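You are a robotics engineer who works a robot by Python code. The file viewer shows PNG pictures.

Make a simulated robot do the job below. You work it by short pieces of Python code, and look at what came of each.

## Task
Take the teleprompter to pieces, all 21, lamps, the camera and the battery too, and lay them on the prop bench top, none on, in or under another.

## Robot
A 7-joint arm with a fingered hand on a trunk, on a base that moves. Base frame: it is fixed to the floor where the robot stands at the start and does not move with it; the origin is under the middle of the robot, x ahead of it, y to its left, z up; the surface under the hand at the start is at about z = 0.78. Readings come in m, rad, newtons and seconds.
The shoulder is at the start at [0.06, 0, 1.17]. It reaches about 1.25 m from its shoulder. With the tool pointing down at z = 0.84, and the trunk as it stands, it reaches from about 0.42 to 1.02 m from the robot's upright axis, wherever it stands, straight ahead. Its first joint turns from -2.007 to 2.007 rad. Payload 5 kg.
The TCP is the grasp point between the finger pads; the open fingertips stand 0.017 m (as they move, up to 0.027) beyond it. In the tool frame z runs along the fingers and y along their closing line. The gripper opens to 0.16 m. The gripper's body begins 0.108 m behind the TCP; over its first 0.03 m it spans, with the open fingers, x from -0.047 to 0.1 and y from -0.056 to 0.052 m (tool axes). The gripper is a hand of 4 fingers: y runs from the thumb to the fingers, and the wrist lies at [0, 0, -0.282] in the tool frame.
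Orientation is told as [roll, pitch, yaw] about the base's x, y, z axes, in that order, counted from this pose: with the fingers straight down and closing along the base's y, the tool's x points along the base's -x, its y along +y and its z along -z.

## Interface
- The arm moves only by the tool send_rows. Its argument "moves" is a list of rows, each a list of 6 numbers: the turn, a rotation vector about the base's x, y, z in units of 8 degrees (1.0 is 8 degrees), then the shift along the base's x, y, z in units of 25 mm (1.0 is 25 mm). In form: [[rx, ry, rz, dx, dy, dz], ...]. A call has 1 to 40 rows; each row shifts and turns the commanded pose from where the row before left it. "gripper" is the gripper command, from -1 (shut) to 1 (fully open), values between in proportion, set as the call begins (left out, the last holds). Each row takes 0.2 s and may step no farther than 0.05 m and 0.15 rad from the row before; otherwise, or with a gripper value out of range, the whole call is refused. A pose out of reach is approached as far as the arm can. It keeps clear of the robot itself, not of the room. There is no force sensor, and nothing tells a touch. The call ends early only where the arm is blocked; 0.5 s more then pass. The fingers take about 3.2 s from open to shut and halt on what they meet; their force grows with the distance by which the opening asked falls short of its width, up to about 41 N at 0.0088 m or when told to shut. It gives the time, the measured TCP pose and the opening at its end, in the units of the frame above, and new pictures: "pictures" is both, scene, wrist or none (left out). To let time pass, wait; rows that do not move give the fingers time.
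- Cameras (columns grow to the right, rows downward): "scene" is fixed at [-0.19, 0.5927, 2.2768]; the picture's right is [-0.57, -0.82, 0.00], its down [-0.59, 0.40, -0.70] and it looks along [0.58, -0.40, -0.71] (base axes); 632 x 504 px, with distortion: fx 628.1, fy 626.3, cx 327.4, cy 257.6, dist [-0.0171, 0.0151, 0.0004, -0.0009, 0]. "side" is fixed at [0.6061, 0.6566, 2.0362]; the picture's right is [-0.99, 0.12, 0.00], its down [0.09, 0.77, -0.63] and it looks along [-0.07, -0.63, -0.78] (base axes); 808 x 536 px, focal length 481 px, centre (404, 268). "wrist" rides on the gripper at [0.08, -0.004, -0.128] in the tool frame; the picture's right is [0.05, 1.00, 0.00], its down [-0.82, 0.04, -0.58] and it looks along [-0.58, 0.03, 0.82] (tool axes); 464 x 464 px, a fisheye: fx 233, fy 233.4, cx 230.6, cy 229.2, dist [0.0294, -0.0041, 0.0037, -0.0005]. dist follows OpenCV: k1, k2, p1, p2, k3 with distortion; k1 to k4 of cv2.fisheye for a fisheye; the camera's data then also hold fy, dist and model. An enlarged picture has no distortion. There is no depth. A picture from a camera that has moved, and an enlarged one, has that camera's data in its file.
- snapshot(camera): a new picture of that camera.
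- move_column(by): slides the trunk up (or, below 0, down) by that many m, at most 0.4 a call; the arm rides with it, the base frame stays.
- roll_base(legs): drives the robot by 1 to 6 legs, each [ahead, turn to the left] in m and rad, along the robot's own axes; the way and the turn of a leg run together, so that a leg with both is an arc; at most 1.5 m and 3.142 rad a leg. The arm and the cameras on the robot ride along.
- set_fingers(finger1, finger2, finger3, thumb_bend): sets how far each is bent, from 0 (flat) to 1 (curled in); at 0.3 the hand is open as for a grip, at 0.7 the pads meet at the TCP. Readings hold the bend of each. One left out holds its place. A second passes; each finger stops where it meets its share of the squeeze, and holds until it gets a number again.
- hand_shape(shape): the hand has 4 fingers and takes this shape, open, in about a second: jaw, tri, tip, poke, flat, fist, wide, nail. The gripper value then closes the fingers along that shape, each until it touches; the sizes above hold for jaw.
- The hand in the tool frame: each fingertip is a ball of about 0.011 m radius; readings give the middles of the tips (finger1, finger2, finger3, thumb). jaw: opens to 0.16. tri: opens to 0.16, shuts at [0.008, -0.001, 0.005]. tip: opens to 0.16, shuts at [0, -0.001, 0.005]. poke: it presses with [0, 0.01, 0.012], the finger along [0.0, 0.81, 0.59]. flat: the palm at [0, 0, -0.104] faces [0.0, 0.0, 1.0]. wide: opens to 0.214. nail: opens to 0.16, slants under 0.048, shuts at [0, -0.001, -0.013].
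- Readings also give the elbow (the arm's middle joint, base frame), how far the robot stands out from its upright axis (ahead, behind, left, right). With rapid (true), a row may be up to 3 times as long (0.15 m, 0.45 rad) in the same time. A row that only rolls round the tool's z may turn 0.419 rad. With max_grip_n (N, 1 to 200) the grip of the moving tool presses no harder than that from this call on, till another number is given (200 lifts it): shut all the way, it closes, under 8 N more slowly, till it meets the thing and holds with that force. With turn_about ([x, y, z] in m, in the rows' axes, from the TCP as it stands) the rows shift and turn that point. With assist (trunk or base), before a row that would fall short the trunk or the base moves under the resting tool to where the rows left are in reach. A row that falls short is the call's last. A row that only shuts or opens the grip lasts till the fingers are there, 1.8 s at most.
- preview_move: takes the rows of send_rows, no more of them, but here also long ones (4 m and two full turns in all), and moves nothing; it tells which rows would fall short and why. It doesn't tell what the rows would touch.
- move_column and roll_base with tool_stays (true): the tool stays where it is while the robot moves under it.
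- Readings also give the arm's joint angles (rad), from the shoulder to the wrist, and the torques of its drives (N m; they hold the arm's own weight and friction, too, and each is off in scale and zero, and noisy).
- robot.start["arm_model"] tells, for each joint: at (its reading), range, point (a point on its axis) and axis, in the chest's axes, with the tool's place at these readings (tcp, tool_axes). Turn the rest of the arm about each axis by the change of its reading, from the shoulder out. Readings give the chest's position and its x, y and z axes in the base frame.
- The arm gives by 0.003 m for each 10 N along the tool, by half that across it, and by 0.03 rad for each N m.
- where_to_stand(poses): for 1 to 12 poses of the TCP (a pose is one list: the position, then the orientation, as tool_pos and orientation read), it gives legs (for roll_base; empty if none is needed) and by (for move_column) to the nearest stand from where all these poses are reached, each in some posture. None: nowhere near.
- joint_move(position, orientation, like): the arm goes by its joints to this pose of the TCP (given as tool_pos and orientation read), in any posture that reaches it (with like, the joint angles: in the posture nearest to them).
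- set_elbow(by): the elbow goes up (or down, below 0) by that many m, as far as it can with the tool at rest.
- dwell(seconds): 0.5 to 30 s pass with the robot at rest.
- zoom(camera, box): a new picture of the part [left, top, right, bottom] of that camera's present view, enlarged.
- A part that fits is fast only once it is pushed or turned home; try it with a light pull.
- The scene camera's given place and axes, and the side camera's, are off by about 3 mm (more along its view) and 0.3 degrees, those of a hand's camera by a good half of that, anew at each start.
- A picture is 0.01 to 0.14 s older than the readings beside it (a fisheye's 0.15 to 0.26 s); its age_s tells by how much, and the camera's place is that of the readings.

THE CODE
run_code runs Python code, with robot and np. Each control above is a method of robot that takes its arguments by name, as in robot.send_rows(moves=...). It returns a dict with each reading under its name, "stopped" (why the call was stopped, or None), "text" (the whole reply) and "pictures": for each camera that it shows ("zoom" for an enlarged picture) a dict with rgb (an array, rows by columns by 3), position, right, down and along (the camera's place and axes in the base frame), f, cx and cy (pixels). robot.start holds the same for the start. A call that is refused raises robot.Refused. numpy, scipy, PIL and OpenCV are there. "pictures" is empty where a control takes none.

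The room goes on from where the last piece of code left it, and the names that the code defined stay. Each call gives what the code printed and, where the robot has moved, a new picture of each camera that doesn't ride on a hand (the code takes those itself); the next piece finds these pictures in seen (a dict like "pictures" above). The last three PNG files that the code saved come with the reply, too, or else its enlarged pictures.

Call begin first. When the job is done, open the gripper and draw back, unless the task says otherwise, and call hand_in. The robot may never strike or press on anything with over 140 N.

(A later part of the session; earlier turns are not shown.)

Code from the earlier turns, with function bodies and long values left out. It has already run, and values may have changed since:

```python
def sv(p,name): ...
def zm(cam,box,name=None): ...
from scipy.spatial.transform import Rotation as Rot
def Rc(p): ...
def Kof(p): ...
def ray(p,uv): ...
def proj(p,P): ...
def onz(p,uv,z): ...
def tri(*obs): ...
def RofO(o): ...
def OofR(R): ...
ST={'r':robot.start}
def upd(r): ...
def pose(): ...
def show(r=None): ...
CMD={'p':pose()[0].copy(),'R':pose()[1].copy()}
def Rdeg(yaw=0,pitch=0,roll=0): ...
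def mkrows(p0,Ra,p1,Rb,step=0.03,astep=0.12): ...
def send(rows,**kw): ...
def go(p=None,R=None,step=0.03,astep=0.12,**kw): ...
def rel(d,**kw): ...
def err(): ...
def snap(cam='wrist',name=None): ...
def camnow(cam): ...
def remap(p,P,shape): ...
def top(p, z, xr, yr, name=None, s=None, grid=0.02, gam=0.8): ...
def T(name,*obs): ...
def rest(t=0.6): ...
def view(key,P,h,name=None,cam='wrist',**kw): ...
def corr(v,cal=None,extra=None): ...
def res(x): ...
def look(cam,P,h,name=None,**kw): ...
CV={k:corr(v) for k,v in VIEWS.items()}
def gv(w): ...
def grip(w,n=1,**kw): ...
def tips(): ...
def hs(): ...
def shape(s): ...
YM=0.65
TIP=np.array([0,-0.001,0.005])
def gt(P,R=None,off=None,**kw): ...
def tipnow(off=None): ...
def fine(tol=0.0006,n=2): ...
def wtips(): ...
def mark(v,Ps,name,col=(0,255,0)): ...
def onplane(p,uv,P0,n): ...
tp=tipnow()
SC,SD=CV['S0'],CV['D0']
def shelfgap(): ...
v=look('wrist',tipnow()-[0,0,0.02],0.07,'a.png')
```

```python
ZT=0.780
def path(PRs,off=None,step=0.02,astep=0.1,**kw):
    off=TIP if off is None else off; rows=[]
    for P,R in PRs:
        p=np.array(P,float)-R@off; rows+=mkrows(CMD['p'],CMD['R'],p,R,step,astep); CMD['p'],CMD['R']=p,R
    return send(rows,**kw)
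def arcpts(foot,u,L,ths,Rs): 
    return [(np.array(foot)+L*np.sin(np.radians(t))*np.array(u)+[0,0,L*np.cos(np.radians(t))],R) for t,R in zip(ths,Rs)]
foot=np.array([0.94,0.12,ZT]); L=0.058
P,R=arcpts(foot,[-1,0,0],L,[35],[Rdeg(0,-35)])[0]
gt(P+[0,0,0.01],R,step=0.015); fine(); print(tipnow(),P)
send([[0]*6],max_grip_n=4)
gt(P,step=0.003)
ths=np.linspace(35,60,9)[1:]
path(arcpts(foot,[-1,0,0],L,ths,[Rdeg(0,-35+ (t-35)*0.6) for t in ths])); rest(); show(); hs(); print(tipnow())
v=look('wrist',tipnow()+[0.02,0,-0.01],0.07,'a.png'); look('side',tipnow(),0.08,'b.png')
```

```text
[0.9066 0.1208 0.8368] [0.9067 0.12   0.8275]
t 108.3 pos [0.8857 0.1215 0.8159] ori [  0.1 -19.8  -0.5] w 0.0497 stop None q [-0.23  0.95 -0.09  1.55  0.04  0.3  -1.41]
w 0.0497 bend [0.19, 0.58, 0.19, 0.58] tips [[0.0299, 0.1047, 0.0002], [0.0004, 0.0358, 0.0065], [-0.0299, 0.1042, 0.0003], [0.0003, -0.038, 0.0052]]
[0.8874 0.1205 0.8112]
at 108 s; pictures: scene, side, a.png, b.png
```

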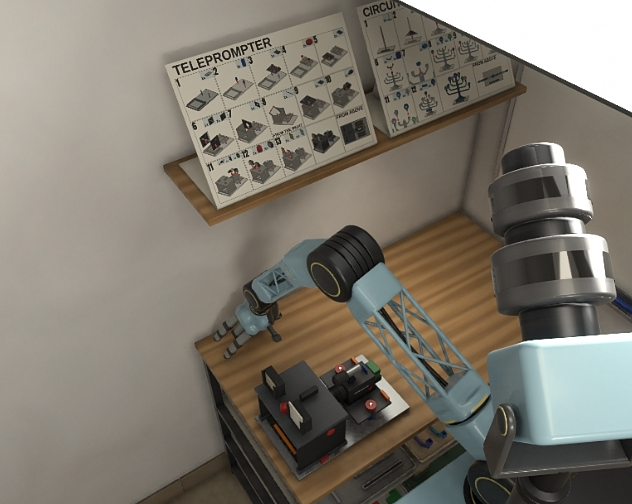

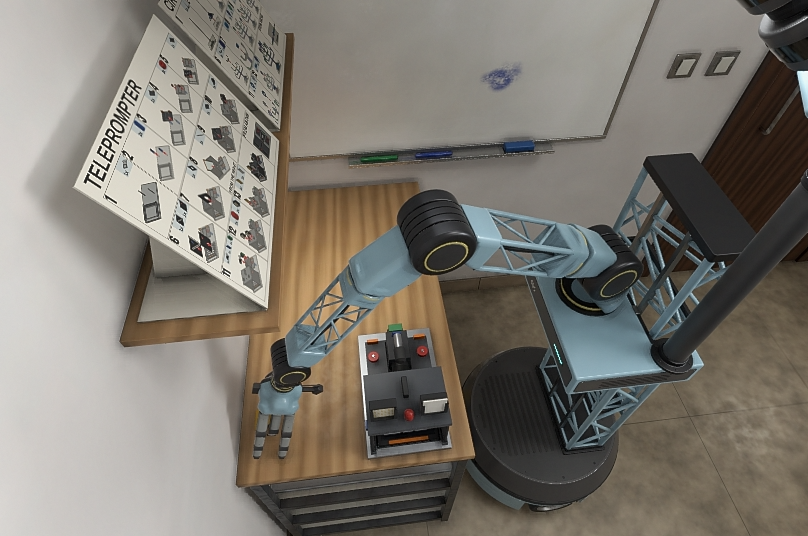

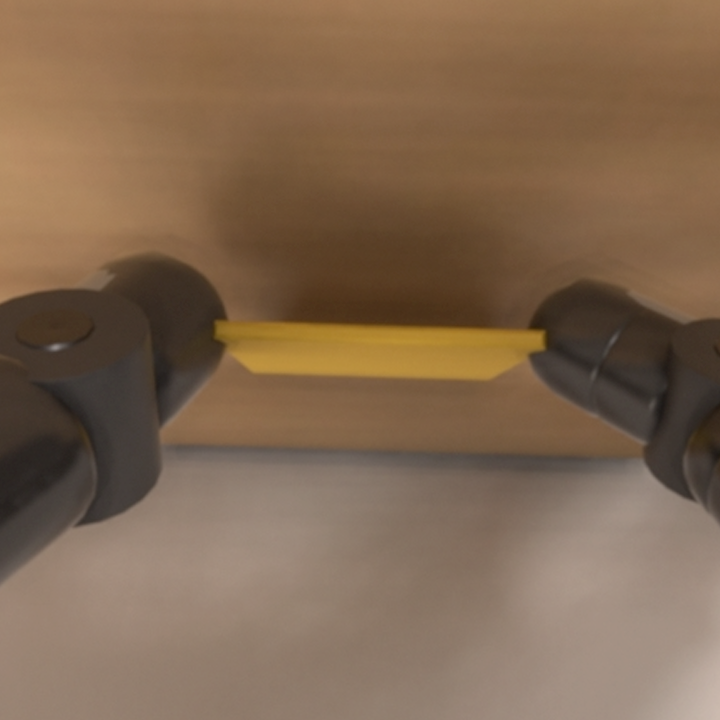

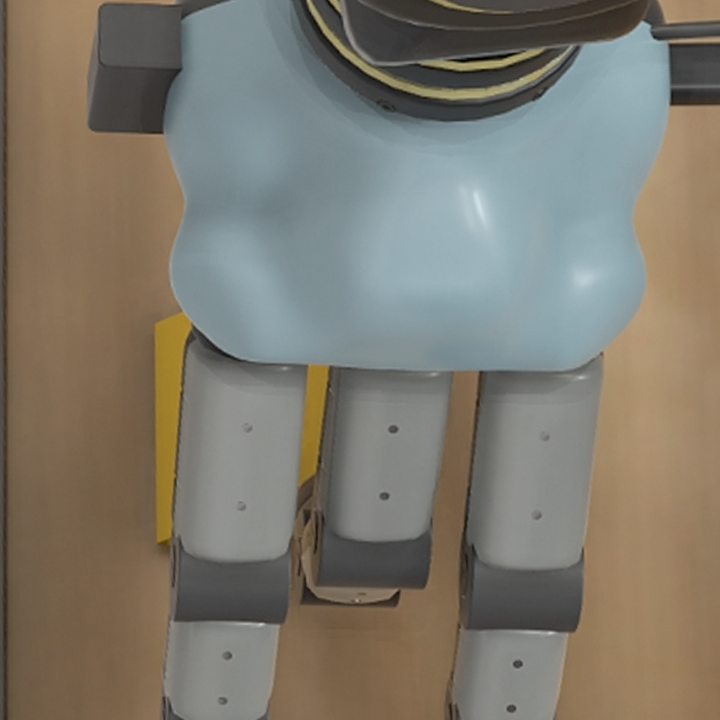

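```python
ths=np.linspace(60,76,7)[1:]
path(arcpts(foot,[-1,0,0],L,ths,[Rdeg(0,-20+ (t-60)*20/16) for t in ths])); fine(); print(tipnow(),wtips())
rel([0,0,ZT+0.0115-wtips()[[1,3],2].min()]); rest(0.5); print(wtips())
grip(0.056); rest(0.5); grip(0.075); hs()
rel([0,0,0.06],step=0.015); rest()
v=look('wrist',[0.91,0.12,ZT],0.07,'a.png')
```

```text
[0.8838 0.1186 0.7932] [[0.8537 0.2242 0.7976]
 [0.8833 0.1554 0.7916]
 [0.9135 0.2239 0.7975]
 [0.8834 0.083  0.7946]]
[[0.8537 0.2243 0.7976]
 [0.8833 0.1555 0.7916]
 [0.9135 0.224  0.7975]
 [0.8834 0.0831 0.7946]]
w 0.0781 bend [0.01, 0.5, 0.03, 0.51] tips [[0.0296, 0.1246, -0.015], [0.0001, 0.0506, 0.0064], [-0.0307, 0.1238, -0.0147], [0.0003, -0.0516, 0.0039]]
at 118 s; pictures: scene, side, a.png
```

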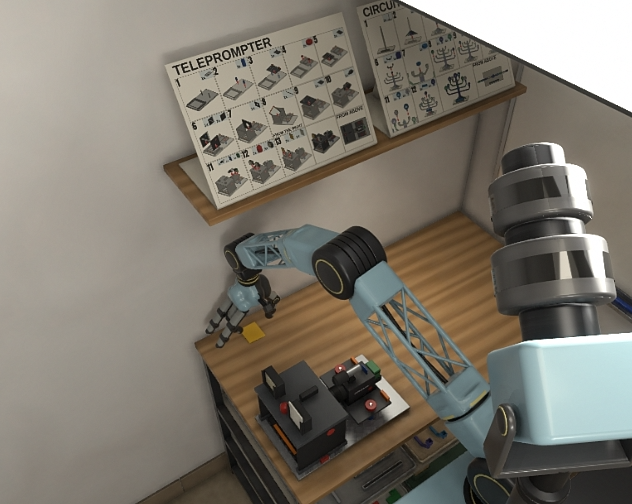

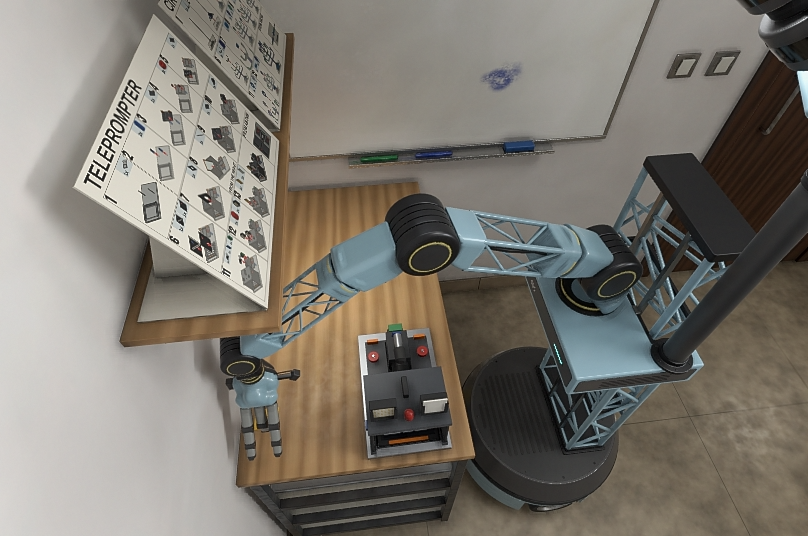

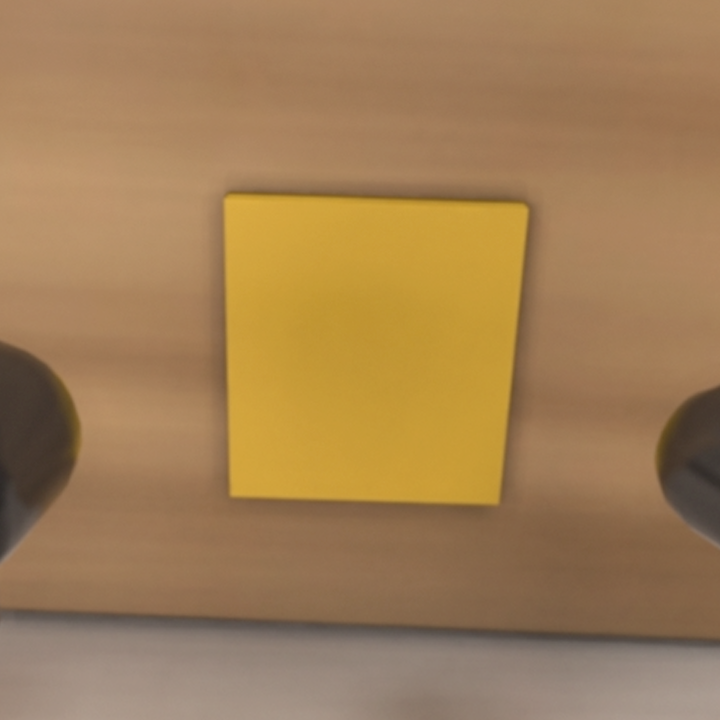

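```python
print([onz(v,u,ZT+0.003) for u in [(224,197),(528,207),(500,505),(230,497)]])
gt([0.70,0.10,0.95]); gt([0.65,0.10,1.07]); print(shelfgap())
gt([0.481,0.226,1.07],Rdeg(-90+YM),gripper=gv(0.068)); gt([0.481,0.226,1.04],step=0.015); fine(); show(); print(tipnow())
v=look('wrist',[0.481,0.226,1.02],0.06)
mark(v,[[0.4537,0.2245,1.0207],[0.508,0.225,1.0207],[0.4537,0.2272,1.0207],[0.508,0.2277,1.0207],*wtips()[[1,3]]],'a.png')
```

```text
[array([0.8759, 0.0944, 0.783 ]), array([0.8751, 0.1482, 0.783 ]), array([0.9379, 0.1495, 0.783 ]), array([0.9388, 0.0954, 0.783 ])]
0.105
t 127.9 pos [0.4821 0.2253 1.0446] ori [  0.1  -0.1 -88.9] w 0.0677 stop None q [-0.68  0.21 -0.21  2.22  0.07  0.71  0.41]
[0.4811 0.2253 1.0396]
at 128 s; pictures: scene, side, a.png
```

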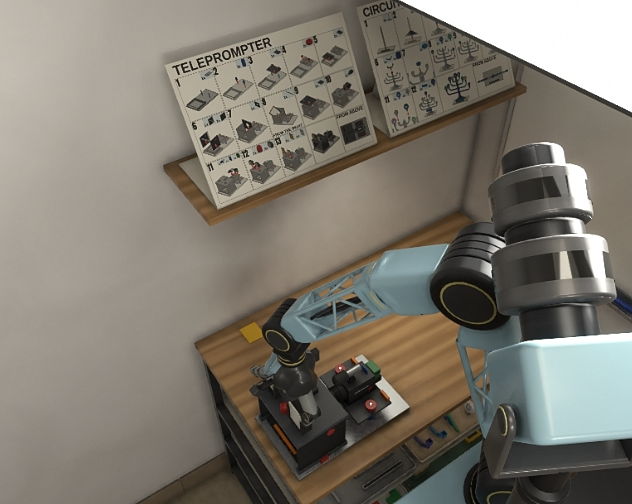

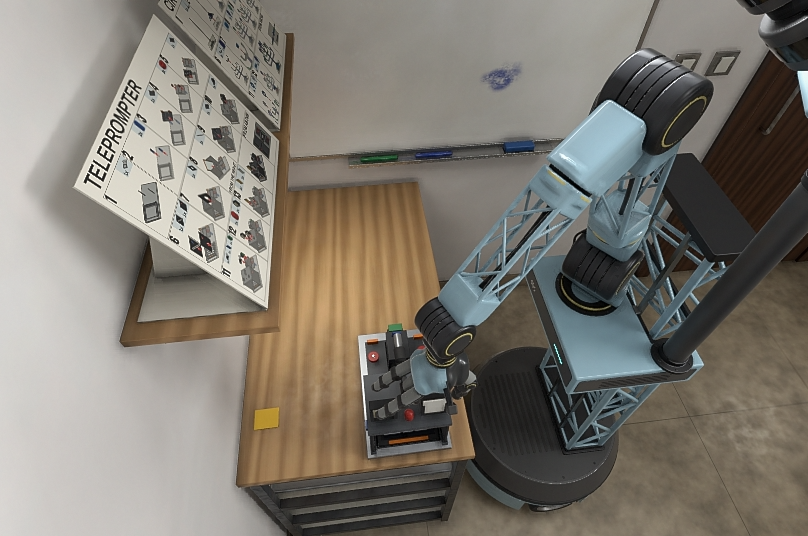

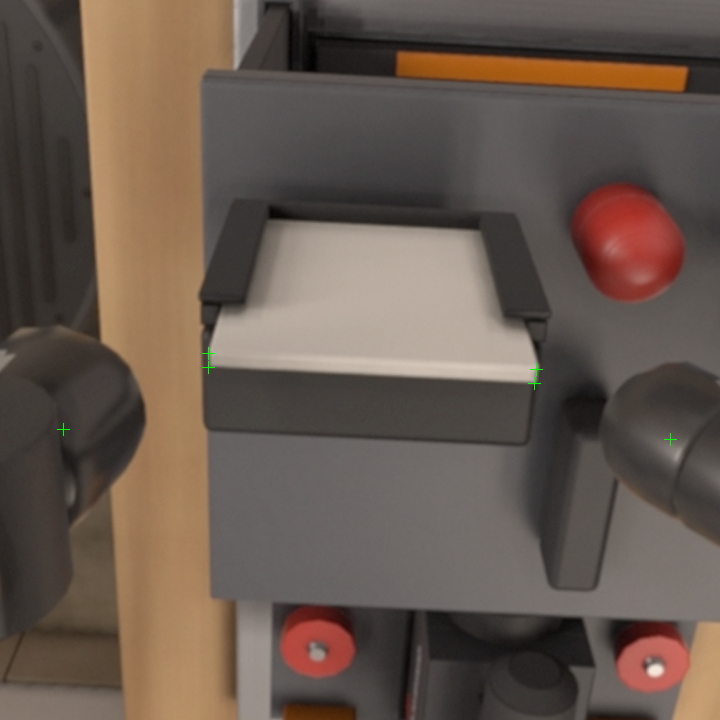

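```python
gt([0.481,0.2262,1.0148],step=0.008); fine(); print(tipnow())
r=send([[0]*6],gripper=-1,max_grip_n=4); rest(1.0); show(); hs(); print(wtips())
rel([0,0,0.012],step=0.004); rest(0.5); hs()
v=look('wrist',tipnow()-[0,0,0.02],0.06,'a.png')
if 0.047<ST['r']['gripper_width']<0.055:
    rel([0,0,0.052],step=0.008); rest(0.5); hs()
    v=look('wrist',tipnow()-[0,0,0.02],0.07,'b.png')
```

```text
[0.4788 0.2274 1.015 ]
t 134.3 pos [0.4799 0.2274 1.0204] ori [ -0.2   0.3 -89.4] w 0.052 stop None q [-0.67  0.25 -0.2   2.24  0.09  0.65  0.39]
w 0.052 bend [0.18, 0.57, 0.18, 0.58] tips [[0.0297, 0.1058, -0.0004], [0.0003, 0.0371, 0.0055], [-0.0295, 0.1059, -0.0008], [-0.0001, -0.037, 0.0036]]
[[0.5854 0.2582 1.0205]
 [0.517  0.2281 1.0148]
 [0.5861 0.199  1.0206]
 [0.4429 0.2269 1.0169]]
w 0.0513 bend [0.19, 0.57, 0.18, 0.58] tips [[0.03, 0.1054, -0.0005], [0.0, 0.0358, 0.0061], [-0.0295, 0.1059, -0.0008], [-0.0001, -0.037, 0.0036]]
w 0.0513 bend [0.19, 0.57, 0.18, 0.58] tips [[0.03, 0.1054, -0.0005], [0.0, 0.0358, 0.0061], [-0.0295, 0.1059, -0.0008], [-0.0001, -0.037, 0.0036]]
at 138 s; pictures: scene, side, a.png, b.png
```

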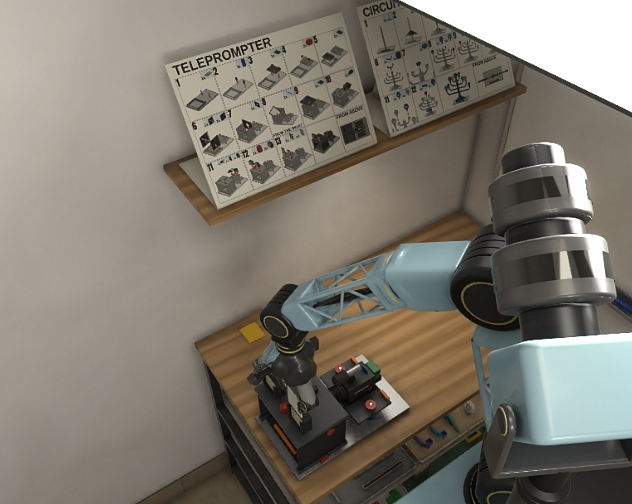

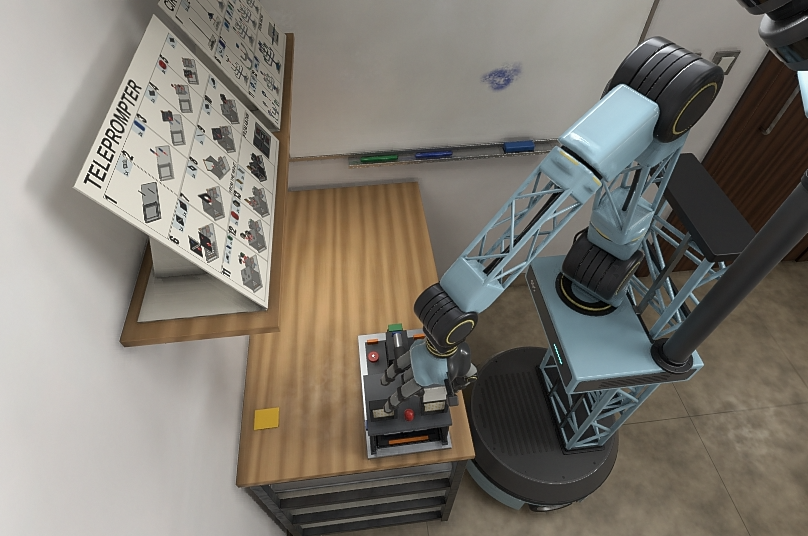

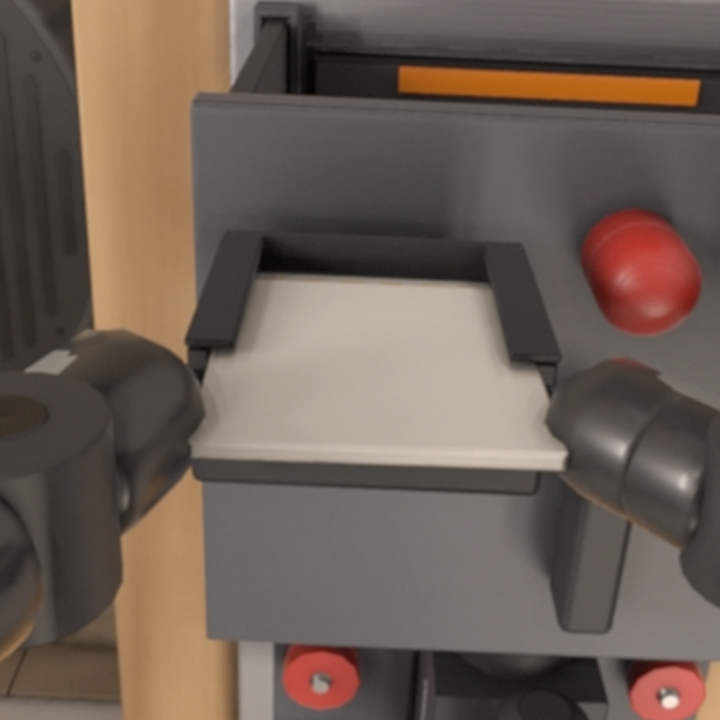

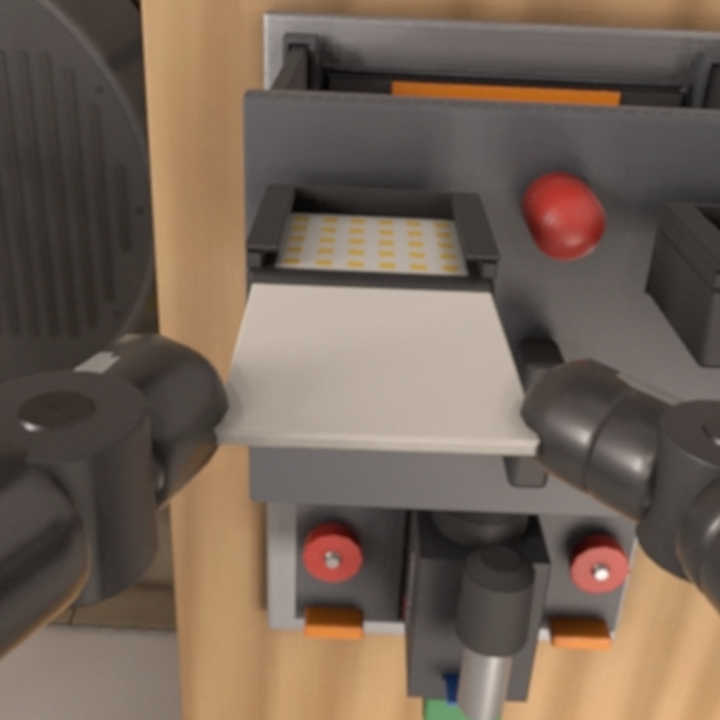

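```python
def fine(tol=0.001,n=2,gain=0.7):
    for i in range(n):
        rest(0.5); p,R=pose(); e,a=err()
        if np.linalg.norm(e)<tol and np.linalg.norm(a)<0.6: return
        tp,tR=CMD['p'],CMD['R']; CMD['p']=tp+gain*(p-tp); CMD['R']=Rot.from_rotvec(np.radians(a)*gain).as_matrix()@tR; go(tp,tR)
    rest(0.5)
def lay_pivot(foot,L,yaw=0,w_open=0.066,zend=0.0118):
    u=Rot.from_euler('z',yaw,degrees=True).apply([-1,0,0])
    P,R=arcpts(foot,u,L,[35],[Rdeg(yaw,-35)])[0]
    gt(P+[0,0,0.01],R,step=0.015); fine(); gt(P,step=0.003)
    te=np.degrees(np.arccos(0.015/L)); ths=np.linspace(35,te,15)[1:]
    path(arcpts(foot,u,L,ths,[Rdeg(yaw,np.interp(t,[35,55,te],[-35,-20,0])) for t in ths])); rest(0.5)
    rel([0,0,ZT+zend-wtips()[[1,3],2].min()]); rest(0.5); hs(); print(wtips())
gt([0.65,0.13,1.08],Rdeg(0)); gt([0.70,0.13,0.95]); gt([0.86,0.22,0.87],Rdeg(0,-35))
lay_pivot([0.94,0.22,ZT],0.058)
grip(0.056); rest(0.5); grip(0.066)
rel([0,0,0.06],step=0.015); rest()
v=look('wrist',[0.91,0.19,ZT],0.1,'a.png')
```

```text
w 0.0512 bend [0.19, 0.57, 0.18, 0.58] tips [[0.03, 0.1054, -0.0005], [0.0, 0.0358, 0.0061], [-0.0295, 0.1059, -0.0008], [-0.0001, -0.037, 0.0036]]
[[0.8547 0.3285 0.7992]
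 [0.8846 0.2588 0.793 ]
 [0.9142 0.3288 0.7994]
 [0.8845 0.186  0.7959]]
at 157 s; pictures: scene, side, a.png
```

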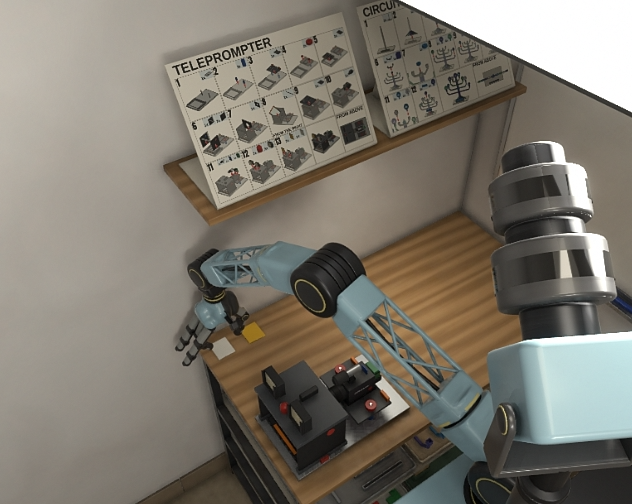

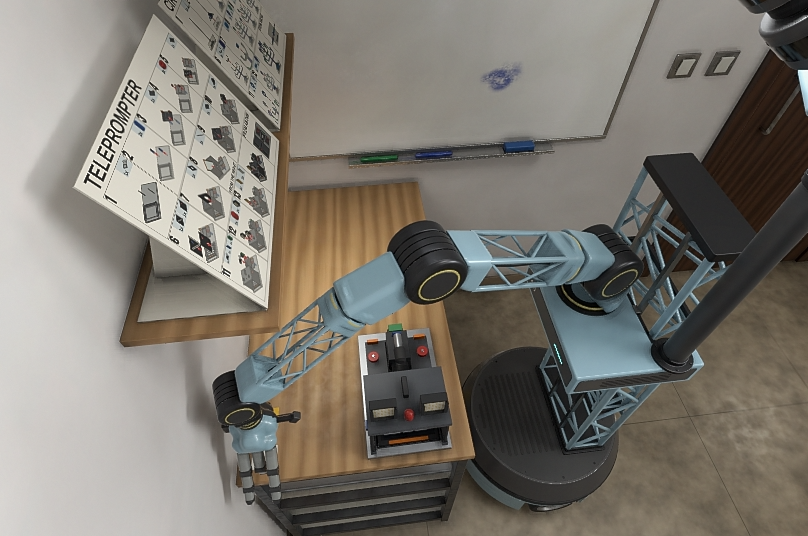

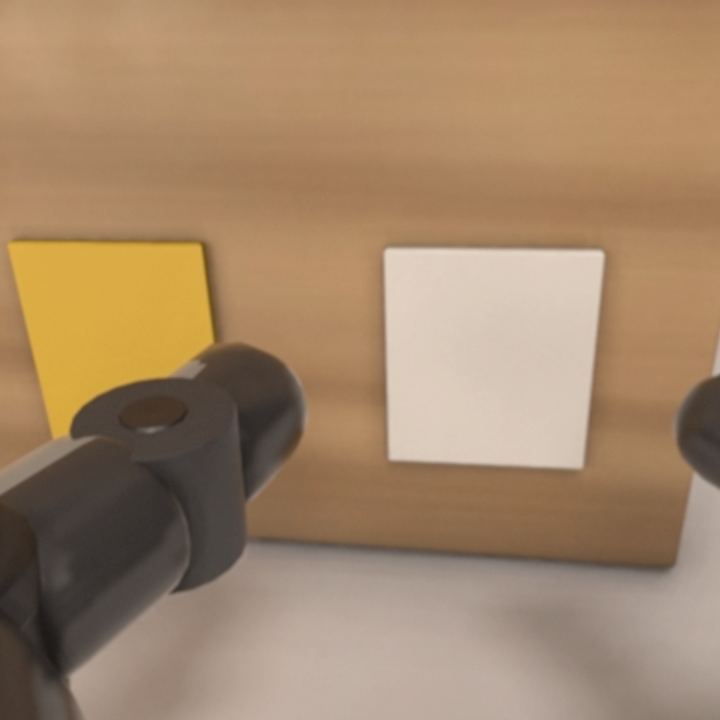

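```python
gt([0.70,0.10,0.95],gripper=gv(0.076)); gt([0.65,0.10,1.07]); gt([0.4808,0.215,1.07],Rdeg(45)); gt([0.4808,0.215,1.04],Rdeg(90+YM)); fine(); show(); print(tipnow())
v=look('wrist',[0.481,0.215,0.985],0.07)
mark(v,[[0.4505,0.2027,1.0055],[0.511,0.2032,1.0055],[0.4505,0.2027,0.95],[0.511,0.2032,0.95],[0.4505,0.231,1.0055],[0.511,0.232,1.0055],[0.539,0.223,0.968],*wtips()[[1,3]]],'a.png'); LW=v
```

```text
t 165.5 pos [0.4795 0.2142 1.0452] ori [-0.2  0.1 90.6] w 0.0749 stop None q [-0.15  0.21  0.35  2.24 -0.12  0.71 -2.56]
[0.4805 0.2142 1.0402]
at 165 s; pictures: scene, side, a.png
```

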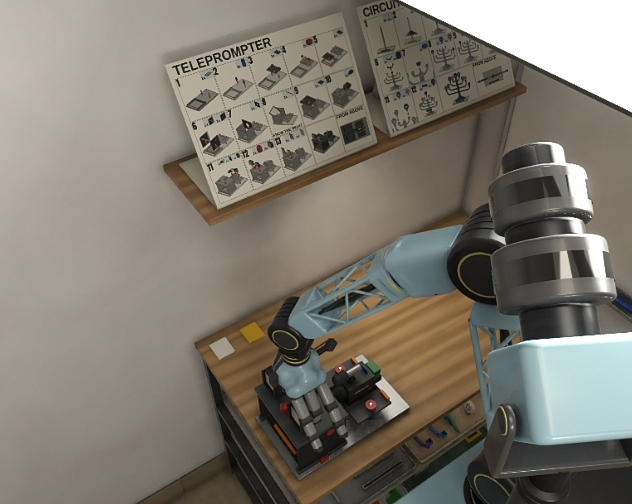

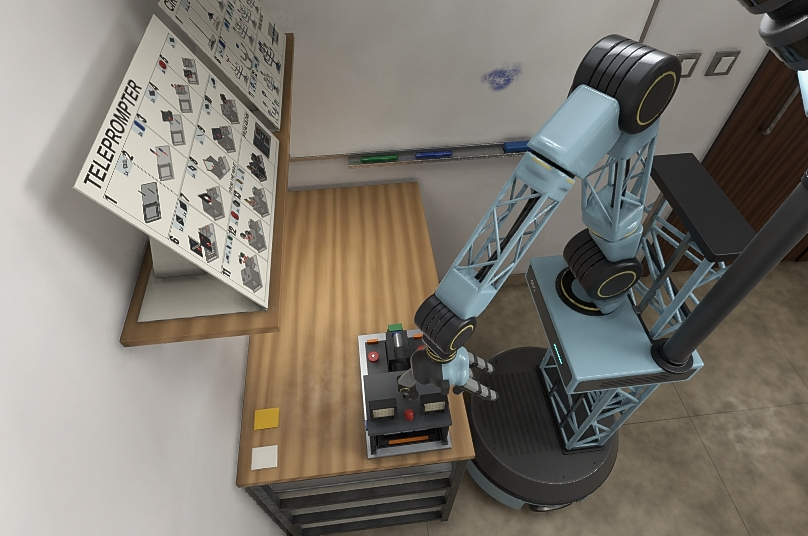

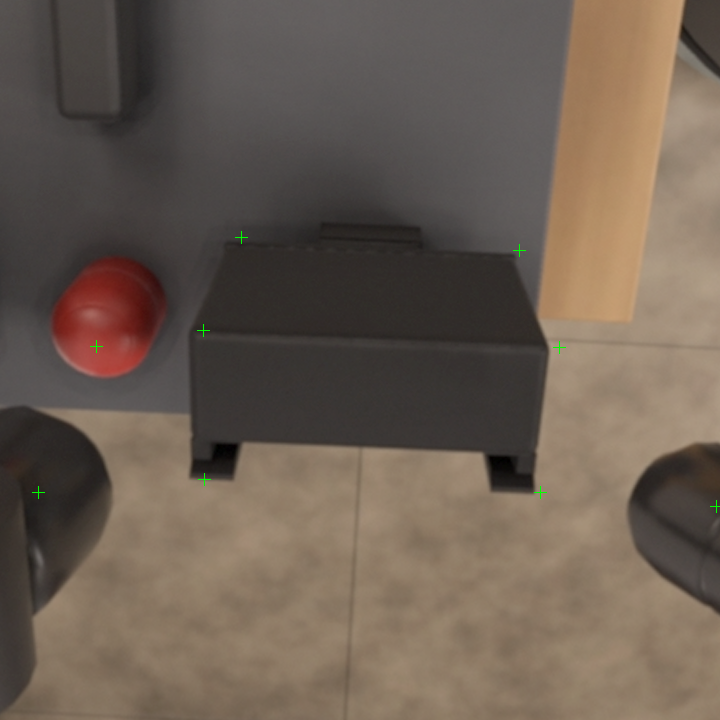

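```python
gt([0.4818,0.2155,0.994],step=0.01); fine(); print(tipnow())
r=send([[0]*6],gripper=-1,max_grip_n=6); rest(1.0); show(); hs(); print(wtips())
look('side',[0.48,0.215,0.97],0.07,'a.png')
rel([0,0,0.008],step=0.003); rest(0.5); hs(); print(tipnow())
look('side',[0.48,0.215,0.97],0.07,'b.png')
v=look('wrist',tipnow()-[0,0,0.02],0.07,'c.png')
```

```text
[0.4825 0.2143 0.9937]
t 171.9 pos [0.4815 0.2144 0.9985] ori [-0.3  0.2 90.6] w 0.0574 stop None q [-0.2   0.29  0.3   2.27 -0.16  0.6  -2.52]
w 0.0574 bend [0.18, 0.56, 0.16, 0.55] tips [[0.0301, 0.1052, 0.0002], [-0.0002, 0.0387, 0.0058], [-0.0303, 0.1071, -0.0009], [-0.0003, -0.0418, 0.0037]]
[[0.3766 0.1832 0.9979]
 [0.4428 0.2142 0.9925]
 [0.3741 0.2436 0.9987]
 [0.5233 0.2151 0.995 ]]
w 0.0572 bend [0.18, 0.56, 0.16, 0.55] tips [[0.0301, 0.1052, 0.0002], [-0.0002, 0.0387, 0.0058], [-0.0303, 0.1071, -0.0009], [-0.0003, -0.0418, 0.0037]]
[0.4815 0.2133 0.9998]
at 173 s; pictures: scene, side, a.png, b.png, c.png
```

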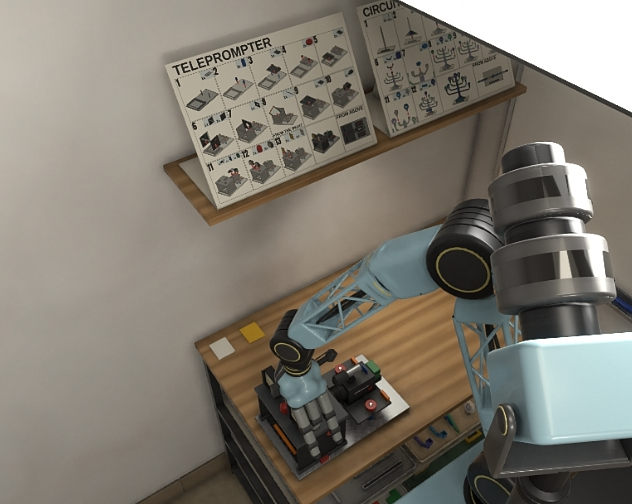

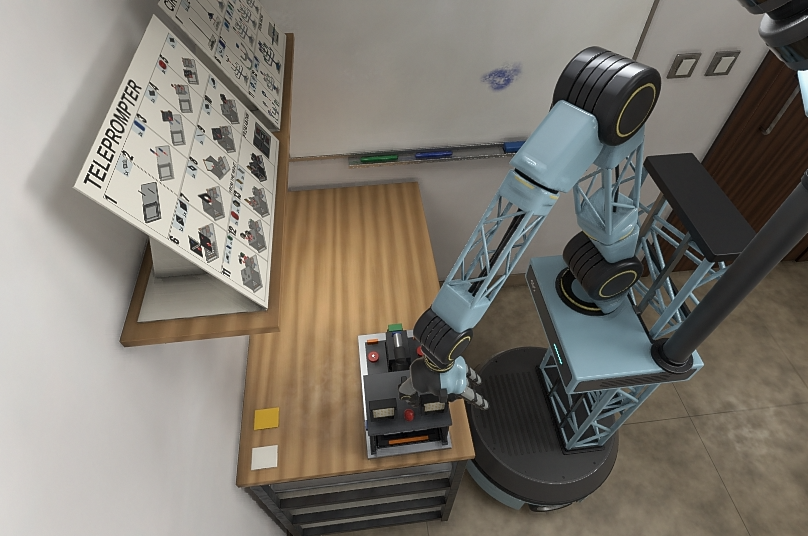

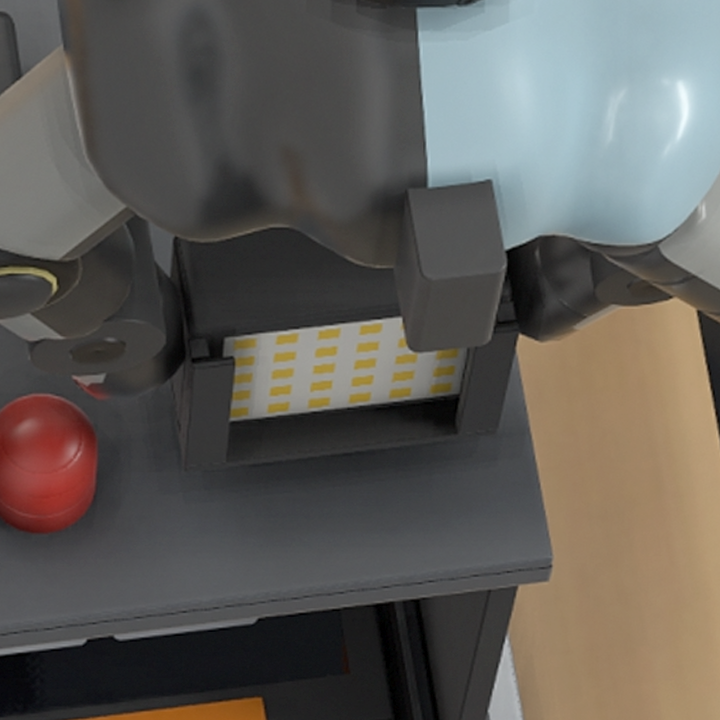

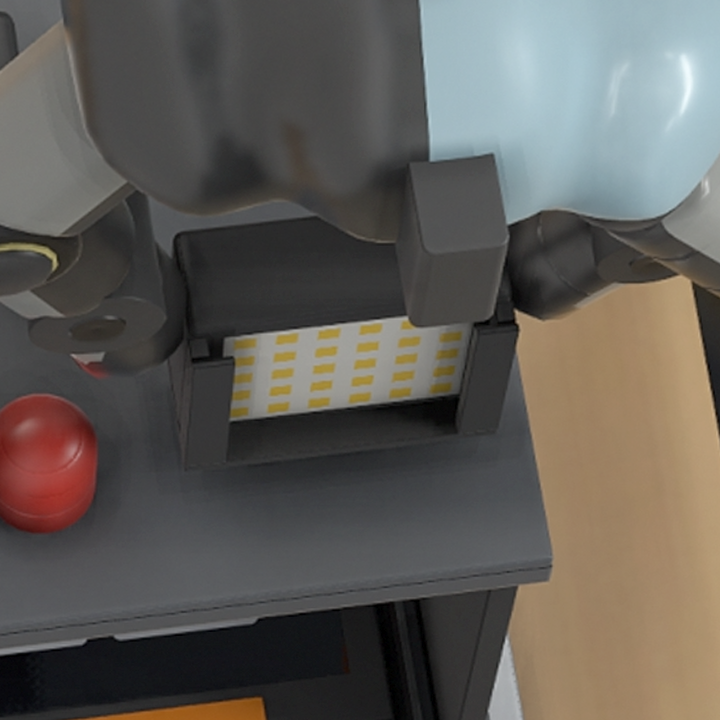

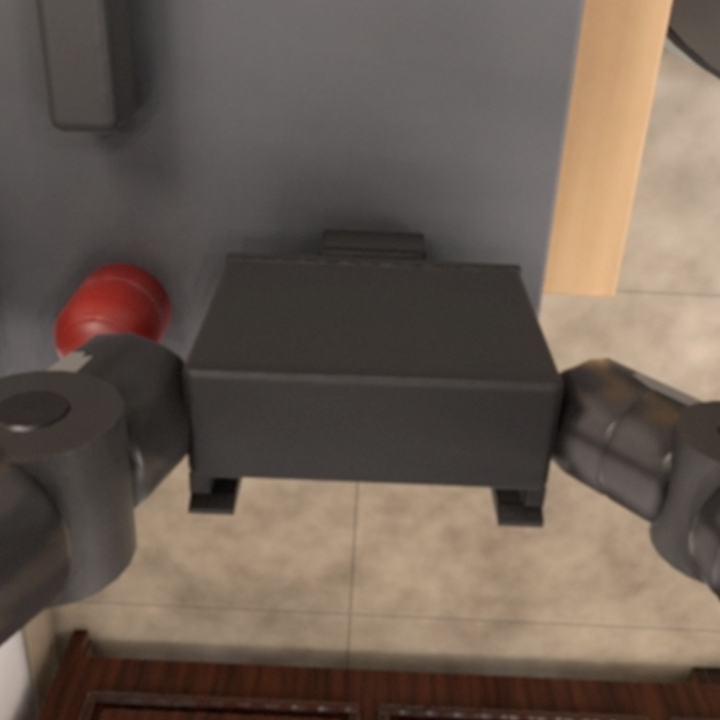

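```python
def tq(): return np.array(ST['r']['joint torques'])
grip(0.072); gt([0.4818,0.216,0.991],step=0.005); fine(); print(tipnow())
r=send([[0]*6],gripper=-1,max_grip_n=15); rest(1.0); hs(); print(err(),tq())
look('side',[0.48,0.215,0.97],0.07,'a.png')
for i in range(4):
    rel([0,0,0.002]); rest(0.5); print(tipnow(),err(),tq(),ST['r']['gripper_width'],tips()[[1,3],2])
look('side',[0.48,0.215,0.97],0.07,'b.png')
```

```text
[0.481  0.2163 0.9901]
w 0.0554 bend [0.27, 0.56, 0.22, 0.56] tips [[0.0299, 0.0948, 0.0024], [-0.0007, 0.0386, 0.0062], [-0.0308, 0.1007, 0.0015], [0.0, -0.0425, 0.0036]]
(array([-0.0007,  0.0003, -0.0013]), array([-0.29, -0.06,  0.34])) [  0.82 -26.52   1.12 -11.96  -0.07  -0.2    0.02]
[0.4812 0.2164 0.99  ] (array([-0.0006,  0.0004, -0.003 ]), array([-0.29, -0.06,  0.34])) [  0.83 -28.38   1.54 -13.62  -0.04  -0.45   0.  ] 0.0556 [0.0062 0.0037]
[0.4809 0.2165 0.9903] (array([-0.0009,  0.0005, -0.0047]), array([-0.29, -0.06,  0.34])) [ -0.21 -29.32   2.98 -13.67   0.34  -0.44   0.03] 0.0551 [0.0065 0.0038]
[0.481  0.2144 0.9969] (array([-0.0008, -0.0016, -0.0001]), array([-0.28, -0.18,  0.34])) [  0.83 -26.31   1.42 -11.21   0.05   0.02  -0.03] 0.0551 [0.0065 0.0038]
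[0.4825 0.2154 0.9976] (array([ 0.0007, -0.0006, -0.0014]), array([-0.29, -0.06,  0.34])) [  1.19 -25.81   1.1  -11.86  -0.01  -0.19   0.  ] 0.0551 [0.0065 0.0038]
at 185 s; pictures: scene, side, a.png, b.png
```

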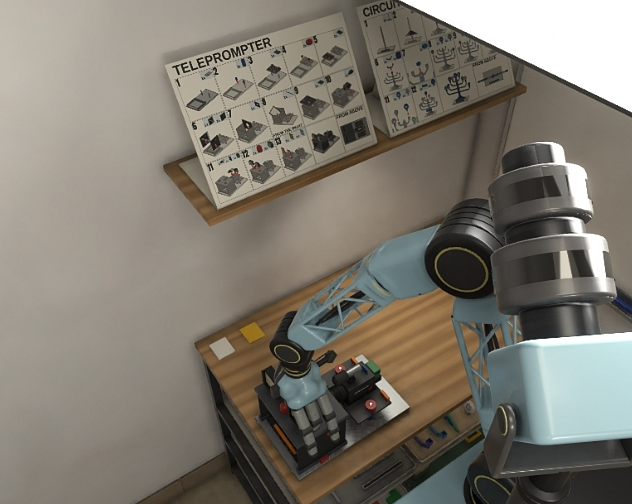

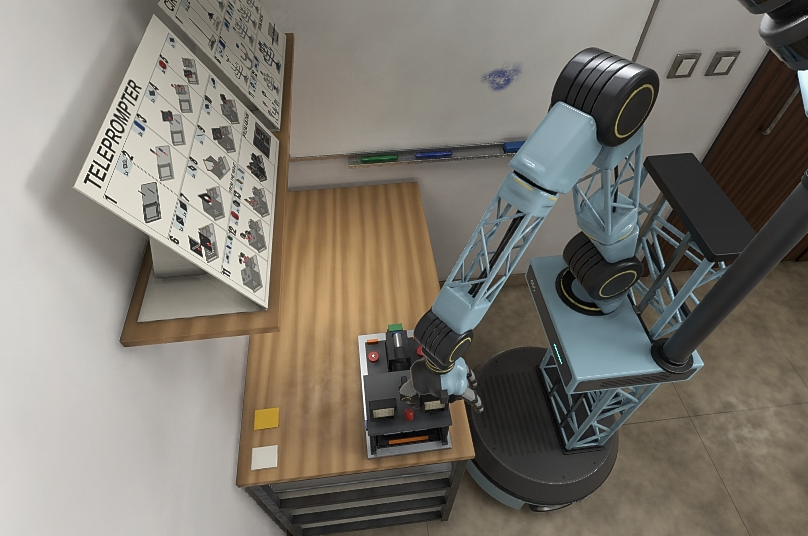

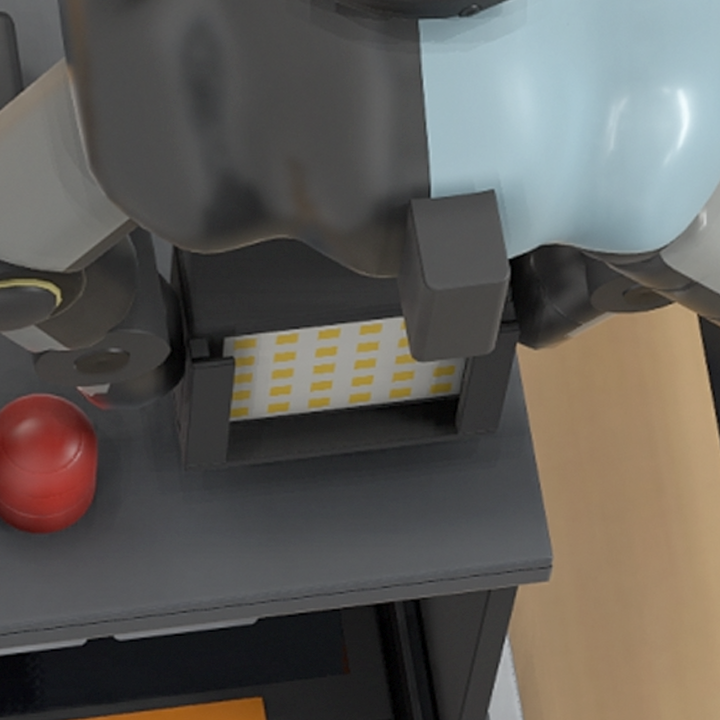

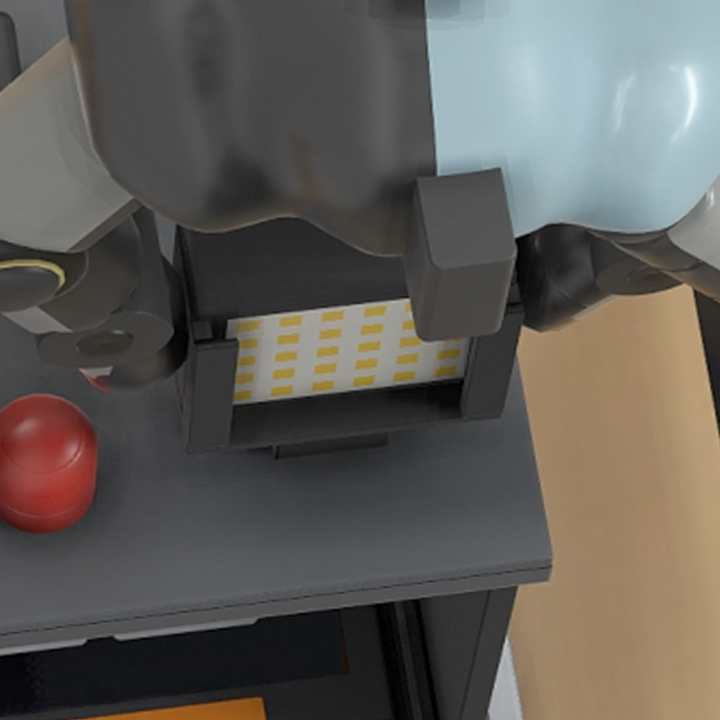

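```python
rel([0,0,0.015],step=0.004); rel([0,0,0.065],step=0.02); rest(); hs(); print(tipnow())
v=look('wrist',tipnow()-[0,0,0.02],0.06,'a.png'); v2=look('side',tipnow()-[0,0,0.03],0.07,'b.png'); v3=look('scene',tipnow()-[0,0,0.03],0.07,'c.png')
```

```text
w 0.0551 bend [0.27, 0.56, 0.26, 0.56] tips [[0.03, 0.0945, 0.0046], [-0.0007, 0.0373, 0.0065], [-0.0305, 0.0943, 0.0049], [-0.0006, -0.042, 0.0038]]
[0.481  0.2171 1.0788]
at 188 s; pictures: scene, side, a.png, b.png, c.png
```

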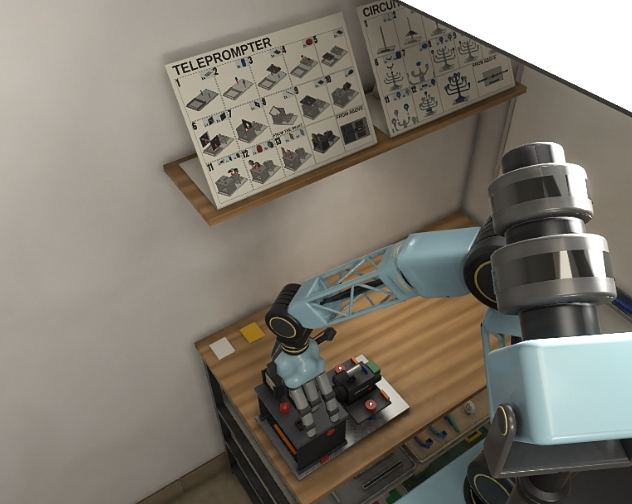

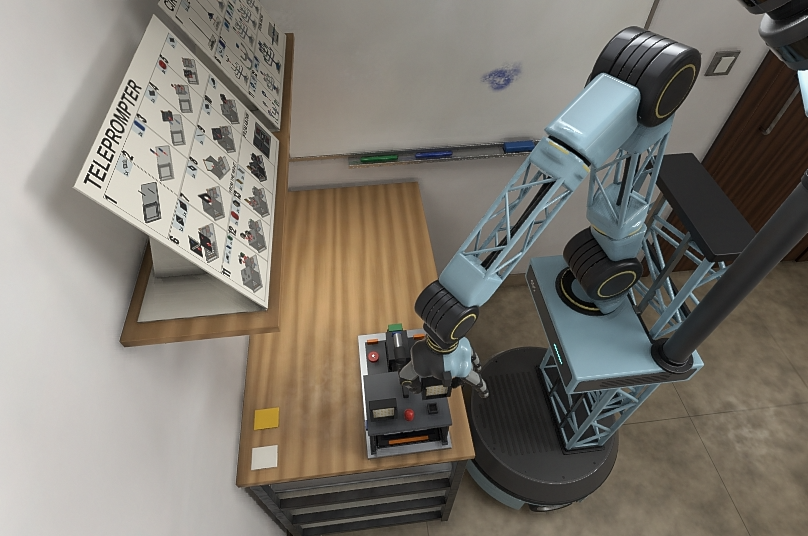

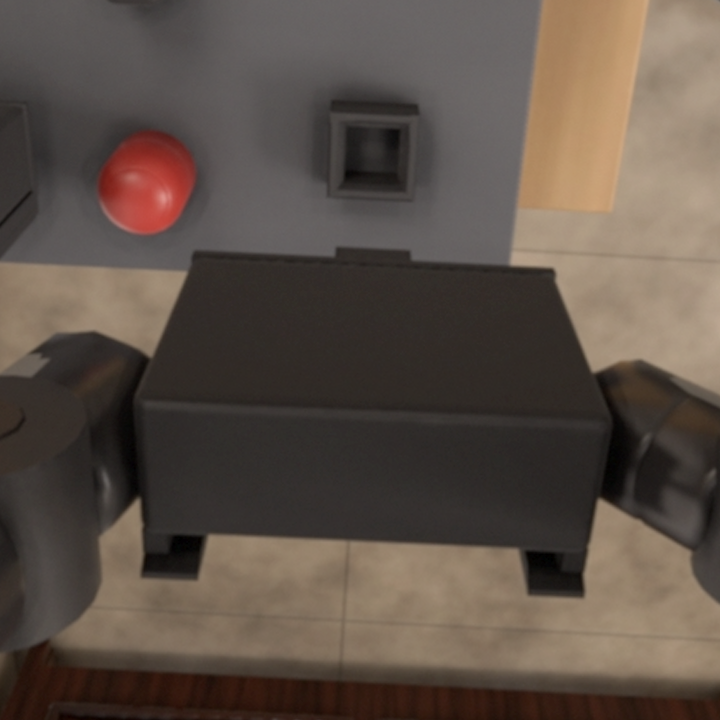

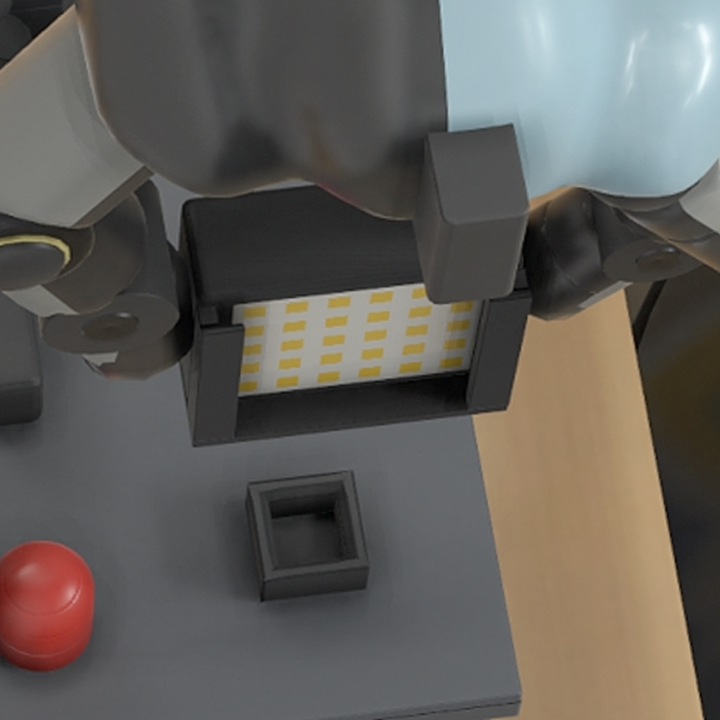

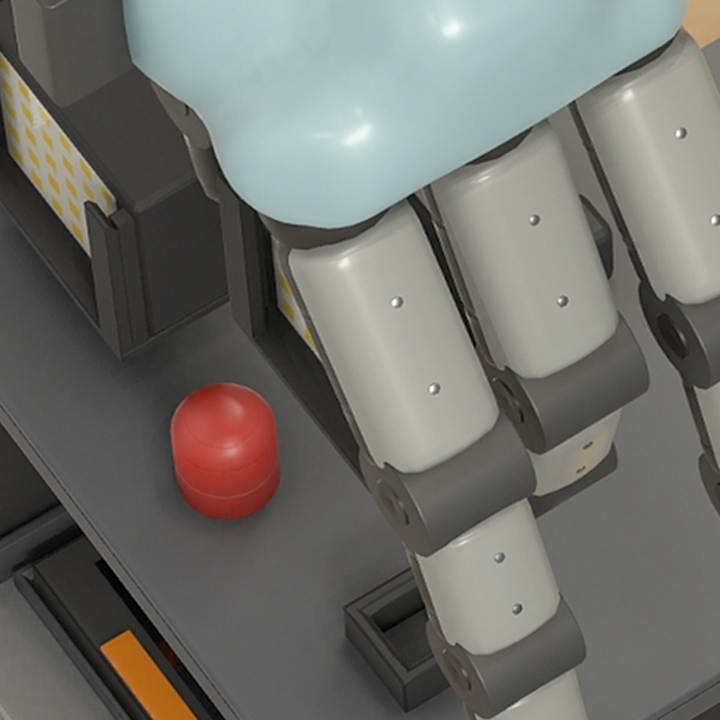

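```python
def lay2(foot,edges,yaw=0,gn=4,th0=35,hmin=0.0125):
    # edges: list of (a,b): distance of a lower edge from the pinch, along the part and toward the side that goes down
    u=Rot.from_euler('z',yaw,degrees=True).apply([-1,0,0]); a0,b0=edges[0]
    def PP(t):
        c,s=np.cos(np.radians(t)),np.sin(np.radians(t))
        return np.array(foot)+u*(a0*s-b0*c)+[0,0,max(hmin,max(a*c+b*s for a,b in edges))]
    R=Rdeg(yaw,-th0); gt(PP(th0)+[0,0,0.01],R,step=0.015); fine(); gt(PP(th0),step=0.003)
    send([[0]*6],max_grip_n=gn)
    ths=np.linspace(th0,90,17)[1:]
    path([(PP(t),Rdeg(yaw,np.interp(t,[th0,60,86],[-th0,-20,0]))) for t in ths]); rest(0.5); hs(); print(wtips()[[1,3]])
gt([0.62,0.06,1.07],Rdeg(0)); gt([0.70,-0.03,0.99]); gt([0.86,-0.07,0.87],Rdeg(0,-35)); print(shelfgap())
lay2([0.94,-0.07,ZT],[(0.051,0.009),(0.036,0.0135)])
v=look('wrist',[0.91,-0.07,ZT+0.01],0.07,'a.png')
```

```text
0.203
w 0.0544 bend [0.19, 0.57, 0.19, 0.56] tips [[0.0302, 0.1054, -0.0012], [0.0004, 0.0372, 0.0053], [-0.0297, 0.1052, -0.0004], [-0.0001, -0.0409, 0.0034]]
[[ 0.8888 -0.0309  0.795 ]
 [ 0.8899 -0.109   0.7969]]
at 204 s; pictures: scene, side, a.png
```

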